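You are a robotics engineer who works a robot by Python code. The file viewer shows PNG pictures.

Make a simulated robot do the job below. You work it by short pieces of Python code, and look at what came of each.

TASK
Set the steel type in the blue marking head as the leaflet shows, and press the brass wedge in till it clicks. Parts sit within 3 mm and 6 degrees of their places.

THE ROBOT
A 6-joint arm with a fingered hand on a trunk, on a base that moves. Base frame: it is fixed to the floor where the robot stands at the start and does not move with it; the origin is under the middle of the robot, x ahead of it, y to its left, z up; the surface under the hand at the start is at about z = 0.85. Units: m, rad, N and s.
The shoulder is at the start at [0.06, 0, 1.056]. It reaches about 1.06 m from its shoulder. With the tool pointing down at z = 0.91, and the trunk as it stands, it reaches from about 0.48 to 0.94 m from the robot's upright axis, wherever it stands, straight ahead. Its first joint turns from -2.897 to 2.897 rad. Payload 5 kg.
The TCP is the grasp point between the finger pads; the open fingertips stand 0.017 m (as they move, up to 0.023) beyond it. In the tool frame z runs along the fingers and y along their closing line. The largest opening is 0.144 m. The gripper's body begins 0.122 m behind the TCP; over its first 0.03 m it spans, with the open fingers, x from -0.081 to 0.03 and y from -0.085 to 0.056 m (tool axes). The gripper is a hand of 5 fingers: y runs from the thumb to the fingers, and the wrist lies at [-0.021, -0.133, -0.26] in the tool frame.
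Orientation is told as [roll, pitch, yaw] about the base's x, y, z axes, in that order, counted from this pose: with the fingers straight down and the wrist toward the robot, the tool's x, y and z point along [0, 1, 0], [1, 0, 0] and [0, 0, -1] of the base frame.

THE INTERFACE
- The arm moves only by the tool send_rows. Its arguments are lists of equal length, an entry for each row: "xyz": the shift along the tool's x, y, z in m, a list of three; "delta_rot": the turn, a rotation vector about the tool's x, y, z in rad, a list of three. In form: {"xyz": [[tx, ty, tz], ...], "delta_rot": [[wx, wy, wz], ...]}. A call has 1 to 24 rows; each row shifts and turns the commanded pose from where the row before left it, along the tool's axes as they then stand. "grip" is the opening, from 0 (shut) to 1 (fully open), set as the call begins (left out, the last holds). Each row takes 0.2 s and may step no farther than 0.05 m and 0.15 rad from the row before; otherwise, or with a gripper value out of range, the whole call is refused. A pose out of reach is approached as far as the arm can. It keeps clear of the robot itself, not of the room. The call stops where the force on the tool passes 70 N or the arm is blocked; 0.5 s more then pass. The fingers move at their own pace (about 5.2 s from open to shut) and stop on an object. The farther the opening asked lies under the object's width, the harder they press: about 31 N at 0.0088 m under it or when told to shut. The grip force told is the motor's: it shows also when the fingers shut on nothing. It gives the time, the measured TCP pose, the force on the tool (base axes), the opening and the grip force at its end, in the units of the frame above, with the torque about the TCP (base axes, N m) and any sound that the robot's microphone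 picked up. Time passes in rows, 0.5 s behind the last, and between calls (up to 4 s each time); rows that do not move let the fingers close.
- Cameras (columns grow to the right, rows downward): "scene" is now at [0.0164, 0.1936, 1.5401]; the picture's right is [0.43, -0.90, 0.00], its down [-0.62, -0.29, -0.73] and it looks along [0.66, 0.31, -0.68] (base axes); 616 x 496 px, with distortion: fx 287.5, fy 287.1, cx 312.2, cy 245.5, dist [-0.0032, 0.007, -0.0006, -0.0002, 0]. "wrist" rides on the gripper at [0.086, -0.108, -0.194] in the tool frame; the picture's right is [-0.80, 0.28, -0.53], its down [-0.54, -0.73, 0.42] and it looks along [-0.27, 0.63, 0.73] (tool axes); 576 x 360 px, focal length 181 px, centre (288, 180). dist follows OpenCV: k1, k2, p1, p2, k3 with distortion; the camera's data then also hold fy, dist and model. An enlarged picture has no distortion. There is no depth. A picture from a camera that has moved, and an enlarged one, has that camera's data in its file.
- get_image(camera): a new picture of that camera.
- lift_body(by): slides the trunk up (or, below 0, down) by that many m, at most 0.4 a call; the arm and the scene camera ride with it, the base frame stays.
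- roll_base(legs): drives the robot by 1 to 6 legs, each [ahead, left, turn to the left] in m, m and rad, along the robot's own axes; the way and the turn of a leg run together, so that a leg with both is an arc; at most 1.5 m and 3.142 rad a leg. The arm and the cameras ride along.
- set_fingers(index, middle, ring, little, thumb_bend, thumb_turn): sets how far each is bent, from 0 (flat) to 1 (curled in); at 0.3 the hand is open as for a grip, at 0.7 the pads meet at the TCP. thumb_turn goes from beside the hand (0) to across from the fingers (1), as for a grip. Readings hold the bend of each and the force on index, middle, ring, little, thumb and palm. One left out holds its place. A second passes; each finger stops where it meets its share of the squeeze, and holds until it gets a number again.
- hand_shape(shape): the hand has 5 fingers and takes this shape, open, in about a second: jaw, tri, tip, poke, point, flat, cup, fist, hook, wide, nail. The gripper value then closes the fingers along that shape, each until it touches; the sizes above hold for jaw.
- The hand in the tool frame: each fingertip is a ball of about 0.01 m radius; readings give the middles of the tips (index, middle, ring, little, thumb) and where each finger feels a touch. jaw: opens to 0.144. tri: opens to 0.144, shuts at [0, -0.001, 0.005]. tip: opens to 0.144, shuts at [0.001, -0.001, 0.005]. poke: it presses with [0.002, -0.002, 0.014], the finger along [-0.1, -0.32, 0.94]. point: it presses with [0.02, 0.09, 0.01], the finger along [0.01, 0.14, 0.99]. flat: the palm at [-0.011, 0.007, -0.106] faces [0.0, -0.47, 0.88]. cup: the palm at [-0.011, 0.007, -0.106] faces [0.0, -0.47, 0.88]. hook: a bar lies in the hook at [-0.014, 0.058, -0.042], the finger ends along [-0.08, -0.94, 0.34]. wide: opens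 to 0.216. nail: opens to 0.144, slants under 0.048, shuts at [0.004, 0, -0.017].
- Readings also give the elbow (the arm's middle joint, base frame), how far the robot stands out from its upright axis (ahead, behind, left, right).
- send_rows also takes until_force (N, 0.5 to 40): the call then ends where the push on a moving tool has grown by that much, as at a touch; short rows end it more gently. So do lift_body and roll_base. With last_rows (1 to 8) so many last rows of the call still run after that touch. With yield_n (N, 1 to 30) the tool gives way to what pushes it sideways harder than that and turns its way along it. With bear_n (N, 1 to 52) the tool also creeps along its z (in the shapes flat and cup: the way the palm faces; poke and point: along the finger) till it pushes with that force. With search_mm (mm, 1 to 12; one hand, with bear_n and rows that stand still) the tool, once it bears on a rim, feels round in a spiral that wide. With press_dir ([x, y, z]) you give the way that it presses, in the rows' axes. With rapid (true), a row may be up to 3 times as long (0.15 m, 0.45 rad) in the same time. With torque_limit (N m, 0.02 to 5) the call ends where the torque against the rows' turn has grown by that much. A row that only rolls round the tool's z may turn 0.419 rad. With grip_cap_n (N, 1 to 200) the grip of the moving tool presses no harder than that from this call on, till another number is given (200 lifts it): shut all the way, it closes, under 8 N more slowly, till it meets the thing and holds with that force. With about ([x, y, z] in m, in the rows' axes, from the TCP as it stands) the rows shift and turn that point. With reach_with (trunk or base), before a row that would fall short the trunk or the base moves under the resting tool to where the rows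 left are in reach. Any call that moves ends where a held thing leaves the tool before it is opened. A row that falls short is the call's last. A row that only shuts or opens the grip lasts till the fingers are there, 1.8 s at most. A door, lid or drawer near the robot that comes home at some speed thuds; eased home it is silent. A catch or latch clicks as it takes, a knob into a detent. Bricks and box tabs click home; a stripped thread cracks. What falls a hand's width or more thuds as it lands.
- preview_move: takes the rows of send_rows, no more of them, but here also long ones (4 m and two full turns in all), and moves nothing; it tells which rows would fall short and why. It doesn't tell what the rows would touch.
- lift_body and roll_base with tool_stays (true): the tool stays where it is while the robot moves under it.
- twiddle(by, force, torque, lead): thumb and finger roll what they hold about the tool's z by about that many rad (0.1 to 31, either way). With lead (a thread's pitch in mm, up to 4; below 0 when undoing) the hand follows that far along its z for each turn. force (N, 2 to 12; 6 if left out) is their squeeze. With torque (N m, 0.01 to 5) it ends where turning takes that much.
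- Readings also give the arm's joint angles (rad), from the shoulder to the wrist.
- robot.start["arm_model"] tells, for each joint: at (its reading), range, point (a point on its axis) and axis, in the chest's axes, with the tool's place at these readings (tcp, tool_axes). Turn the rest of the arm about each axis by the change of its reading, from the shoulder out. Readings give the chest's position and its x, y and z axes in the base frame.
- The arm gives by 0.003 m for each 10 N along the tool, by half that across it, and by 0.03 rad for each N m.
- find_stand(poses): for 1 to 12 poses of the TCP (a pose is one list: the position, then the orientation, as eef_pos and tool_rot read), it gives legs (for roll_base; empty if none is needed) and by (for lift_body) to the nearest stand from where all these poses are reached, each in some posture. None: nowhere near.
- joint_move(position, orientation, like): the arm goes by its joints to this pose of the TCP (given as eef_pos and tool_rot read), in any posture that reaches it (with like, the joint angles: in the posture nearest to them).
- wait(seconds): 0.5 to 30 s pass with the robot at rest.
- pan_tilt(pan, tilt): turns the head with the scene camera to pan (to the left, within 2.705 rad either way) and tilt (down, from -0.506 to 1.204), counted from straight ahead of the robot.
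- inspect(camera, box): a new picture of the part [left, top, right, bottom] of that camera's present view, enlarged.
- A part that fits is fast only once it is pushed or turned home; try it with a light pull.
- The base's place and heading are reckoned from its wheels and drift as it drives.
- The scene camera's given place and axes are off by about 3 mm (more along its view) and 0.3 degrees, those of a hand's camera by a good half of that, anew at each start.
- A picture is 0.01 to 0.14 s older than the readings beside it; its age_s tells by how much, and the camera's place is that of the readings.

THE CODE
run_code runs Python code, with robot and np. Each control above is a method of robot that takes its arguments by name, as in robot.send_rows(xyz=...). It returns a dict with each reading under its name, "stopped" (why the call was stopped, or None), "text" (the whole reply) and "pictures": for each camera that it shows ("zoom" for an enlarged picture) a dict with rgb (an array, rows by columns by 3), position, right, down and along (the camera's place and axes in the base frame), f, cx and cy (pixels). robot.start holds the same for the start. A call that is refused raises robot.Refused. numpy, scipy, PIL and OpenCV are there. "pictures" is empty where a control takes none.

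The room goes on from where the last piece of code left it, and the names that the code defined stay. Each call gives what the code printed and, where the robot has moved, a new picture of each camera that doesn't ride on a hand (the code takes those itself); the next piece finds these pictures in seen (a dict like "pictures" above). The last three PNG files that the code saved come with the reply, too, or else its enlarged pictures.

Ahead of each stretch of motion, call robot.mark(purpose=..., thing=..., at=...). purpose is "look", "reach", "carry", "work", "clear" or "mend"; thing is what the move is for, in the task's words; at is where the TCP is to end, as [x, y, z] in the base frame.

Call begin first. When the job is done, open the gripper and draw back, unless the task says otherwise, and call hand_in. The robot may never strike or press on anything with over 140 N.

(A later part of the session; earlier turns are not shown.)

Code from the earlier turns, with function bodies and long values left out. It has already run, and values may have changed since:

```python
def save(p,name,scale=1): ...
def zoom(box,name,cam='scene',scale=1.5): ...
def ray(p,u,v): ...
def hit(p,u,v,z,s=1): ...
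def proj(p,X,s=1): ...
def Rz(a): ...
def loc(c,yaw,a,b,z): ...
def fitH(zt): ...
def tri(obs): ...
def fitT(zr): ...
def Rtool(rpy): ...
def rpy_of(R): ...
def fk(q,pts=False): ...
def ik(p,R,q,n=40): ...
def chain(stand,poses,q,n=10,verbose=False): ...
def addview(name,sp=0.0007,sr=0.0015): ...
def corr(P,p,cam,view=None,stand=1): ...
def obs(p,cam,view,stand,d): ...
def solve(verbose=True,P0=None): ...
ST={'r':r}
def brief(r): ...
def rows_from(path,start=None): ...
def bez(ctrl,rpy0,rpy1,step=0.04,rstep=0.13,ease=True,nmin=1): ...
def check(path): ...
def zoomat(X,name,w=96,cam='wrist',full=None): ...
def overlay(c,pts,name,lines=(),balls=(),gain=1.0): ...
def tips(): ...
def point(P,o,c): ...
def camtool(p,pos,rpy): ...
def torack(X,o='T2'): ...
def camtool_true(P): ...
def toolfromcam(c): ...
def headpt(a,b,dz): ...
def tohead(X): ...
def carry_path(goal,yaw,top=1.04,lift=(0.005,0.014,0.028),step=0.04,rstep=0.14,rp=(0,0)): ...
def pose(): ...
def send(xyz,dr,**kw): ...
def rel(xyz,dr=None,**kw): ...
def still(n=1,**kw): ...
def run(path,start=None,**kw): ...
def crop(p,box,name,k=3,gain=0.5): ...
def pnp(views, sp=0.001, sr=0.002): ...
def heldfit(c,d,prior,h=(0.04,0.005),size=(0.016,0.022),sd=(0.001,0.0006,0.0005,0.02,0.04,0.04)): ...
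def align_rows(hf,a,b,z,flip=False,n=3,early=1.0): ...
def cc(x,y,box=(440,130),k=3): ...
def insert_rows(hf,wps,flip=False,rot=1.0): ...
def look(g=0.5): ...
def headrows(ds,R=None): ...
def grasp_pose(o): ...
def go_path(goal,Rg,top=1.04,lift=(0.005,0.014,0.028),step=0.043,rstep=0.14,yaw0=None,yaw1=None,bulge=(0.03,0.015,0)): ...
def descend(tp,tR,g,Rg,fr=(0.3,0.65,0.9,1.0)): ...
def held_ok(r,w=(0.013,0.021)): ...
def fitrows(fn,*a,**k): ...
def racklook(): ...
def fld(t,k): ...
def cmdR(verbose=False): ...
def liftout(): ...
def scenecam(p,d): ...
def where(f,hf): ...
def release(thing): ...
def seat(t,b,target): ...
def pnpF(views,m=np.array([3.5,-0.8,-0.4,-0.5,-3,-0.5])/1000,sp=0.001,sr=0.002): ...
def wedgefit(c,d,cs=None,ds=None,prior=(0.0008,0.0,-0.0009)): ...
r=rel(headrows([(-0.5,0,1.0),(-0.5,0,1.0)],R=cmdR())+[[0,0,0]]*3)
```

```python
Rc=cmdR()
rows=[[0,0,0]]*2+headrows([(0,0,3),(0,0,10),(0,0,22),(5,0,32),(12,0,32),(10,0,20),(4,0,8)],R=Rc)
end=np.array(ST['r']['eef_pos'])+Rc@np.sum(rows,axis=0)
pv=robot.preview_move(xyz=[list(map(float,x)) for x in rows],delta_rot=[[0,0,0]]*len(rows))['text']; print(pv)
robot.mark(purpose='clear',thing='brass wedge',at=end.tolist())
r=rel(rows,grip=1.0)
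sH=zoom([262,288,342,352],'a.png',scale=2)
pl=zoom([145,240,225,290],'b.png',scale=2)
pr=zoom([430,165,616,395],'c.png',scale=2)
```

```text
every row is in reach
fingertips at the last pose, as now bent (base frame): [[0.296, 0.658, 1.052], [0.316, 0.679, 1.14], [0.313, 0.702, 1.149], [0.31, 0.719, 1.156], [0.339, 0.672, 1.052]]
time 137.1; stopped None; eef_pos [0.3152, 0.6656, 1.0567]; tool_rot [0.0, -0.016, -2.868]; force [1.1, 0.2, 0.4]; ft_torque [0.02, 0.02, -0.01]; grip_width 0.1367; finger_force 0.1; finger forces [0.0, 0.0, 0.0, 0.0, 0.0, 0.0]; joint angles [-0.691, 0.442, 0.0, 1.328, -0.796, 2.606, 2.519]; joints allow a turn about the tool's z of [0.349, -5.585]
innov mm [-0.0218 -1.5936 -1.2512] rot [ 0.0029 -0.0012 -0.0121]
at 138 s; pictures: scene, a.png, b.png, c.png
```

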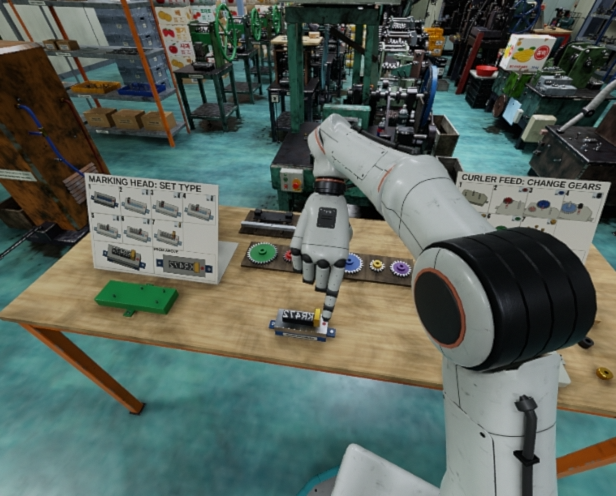

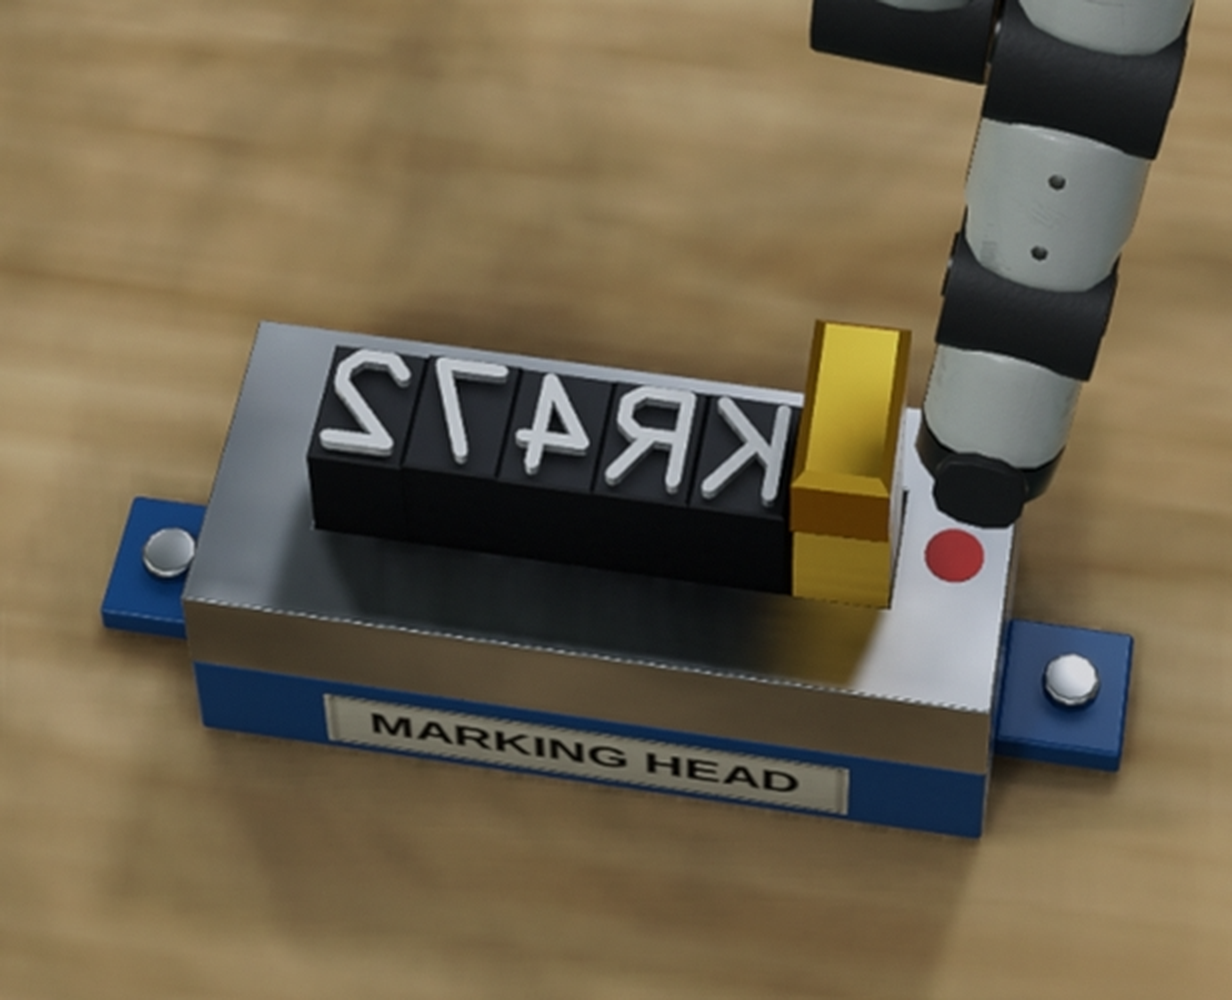

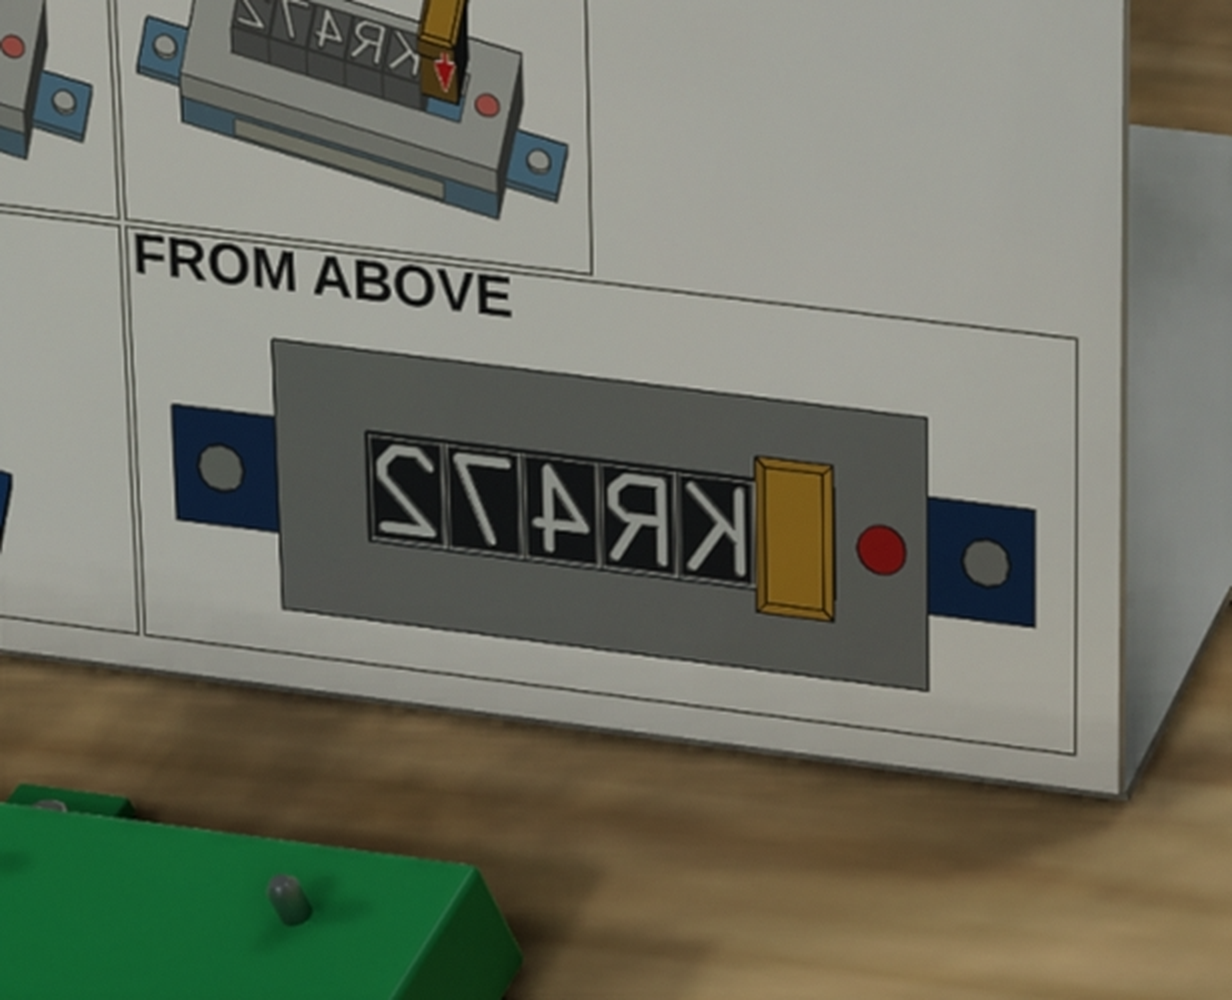

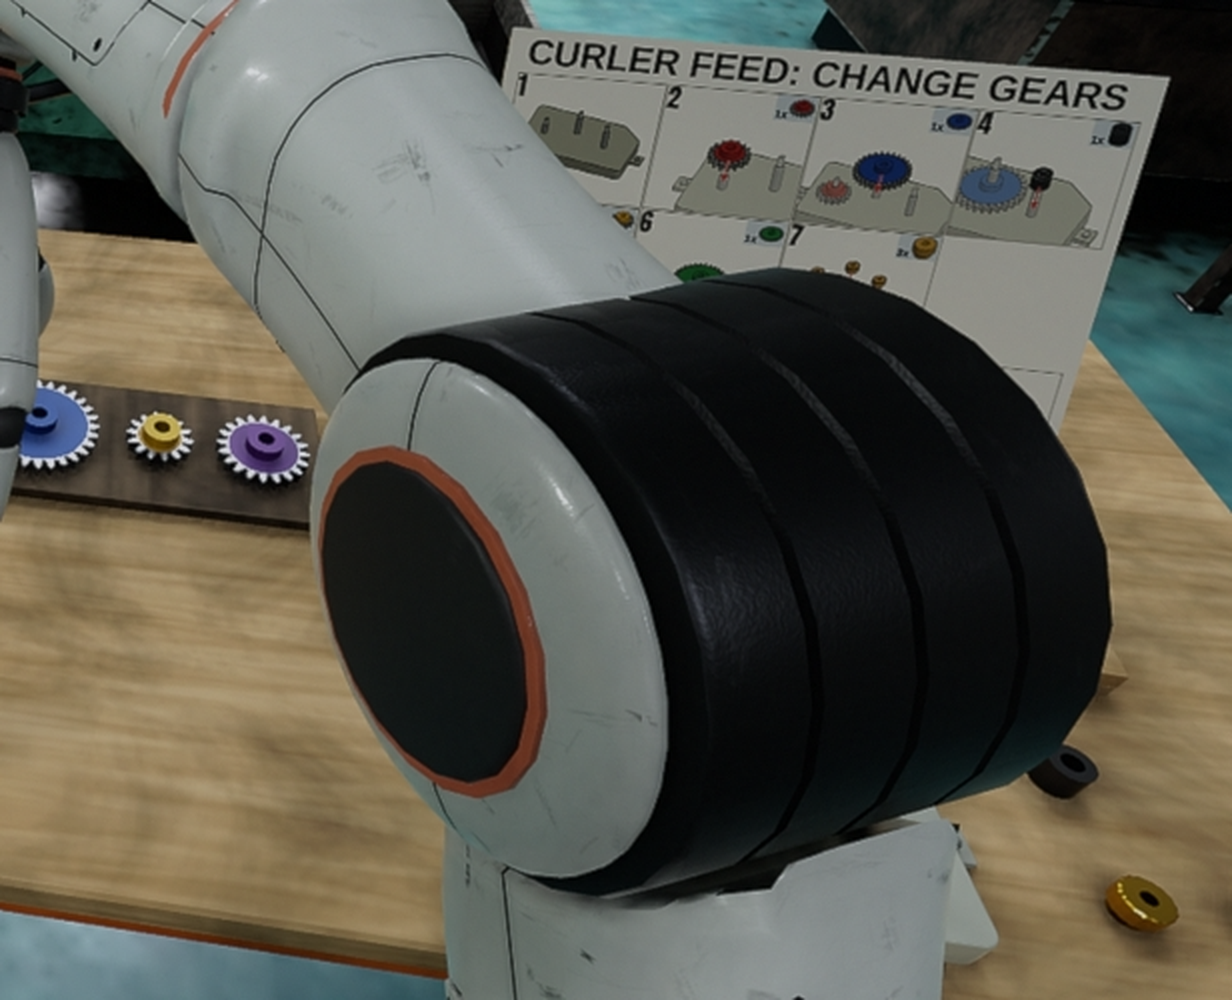

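```python
cs=scenecam(sH,{'head.bl':(260,321),'head.fr':(989,710),'head.fl':(181,597),'headfoot.fl':(202,725),'headfoot.fr':(981,838),'slot.fr':(891,608)})
print('type front edges',[tohead(hit(cs,*uv,headpt(0,0,0.0212)[2],2)).round(1) for uv in [(308,457),(401,468),(497,480),(593,492),(688,505),(785,517)]])
print('wedge head corners',[tohead(hit(cs,*uv,headpt(0,0,0.0595-0.021)[2],2)).round(1) for uv in [(791,487),(890,498),(912,331),(815,320)]])
```

```text
scene [ 0.4017  0.1658 -0.808   0.1492 -0.1821 -0.9355] 1.472099997547275
type front edges [array([-48.5, -11.3,  21.2]), array([-32.9, -10.9,  21.2]), array([-16.8, -10.7,  21.2]), array([ -0.7, -10.5,  21.2]), array([ 15.1, -10.5,  21.2]), array([ 31.1, -10.3,  21.2])]
wedge head corners [array([ 32.8, -15.4,  38.5]), array([ 48.7, -15. ,  38.5]), array([48.1, 16.8, 38.5]), array([32. , 16.5, 38.5])]
at 138 s; pictures: none, as the robot has not moved
```

Request:
hand_in()

```text
Handed in.
```

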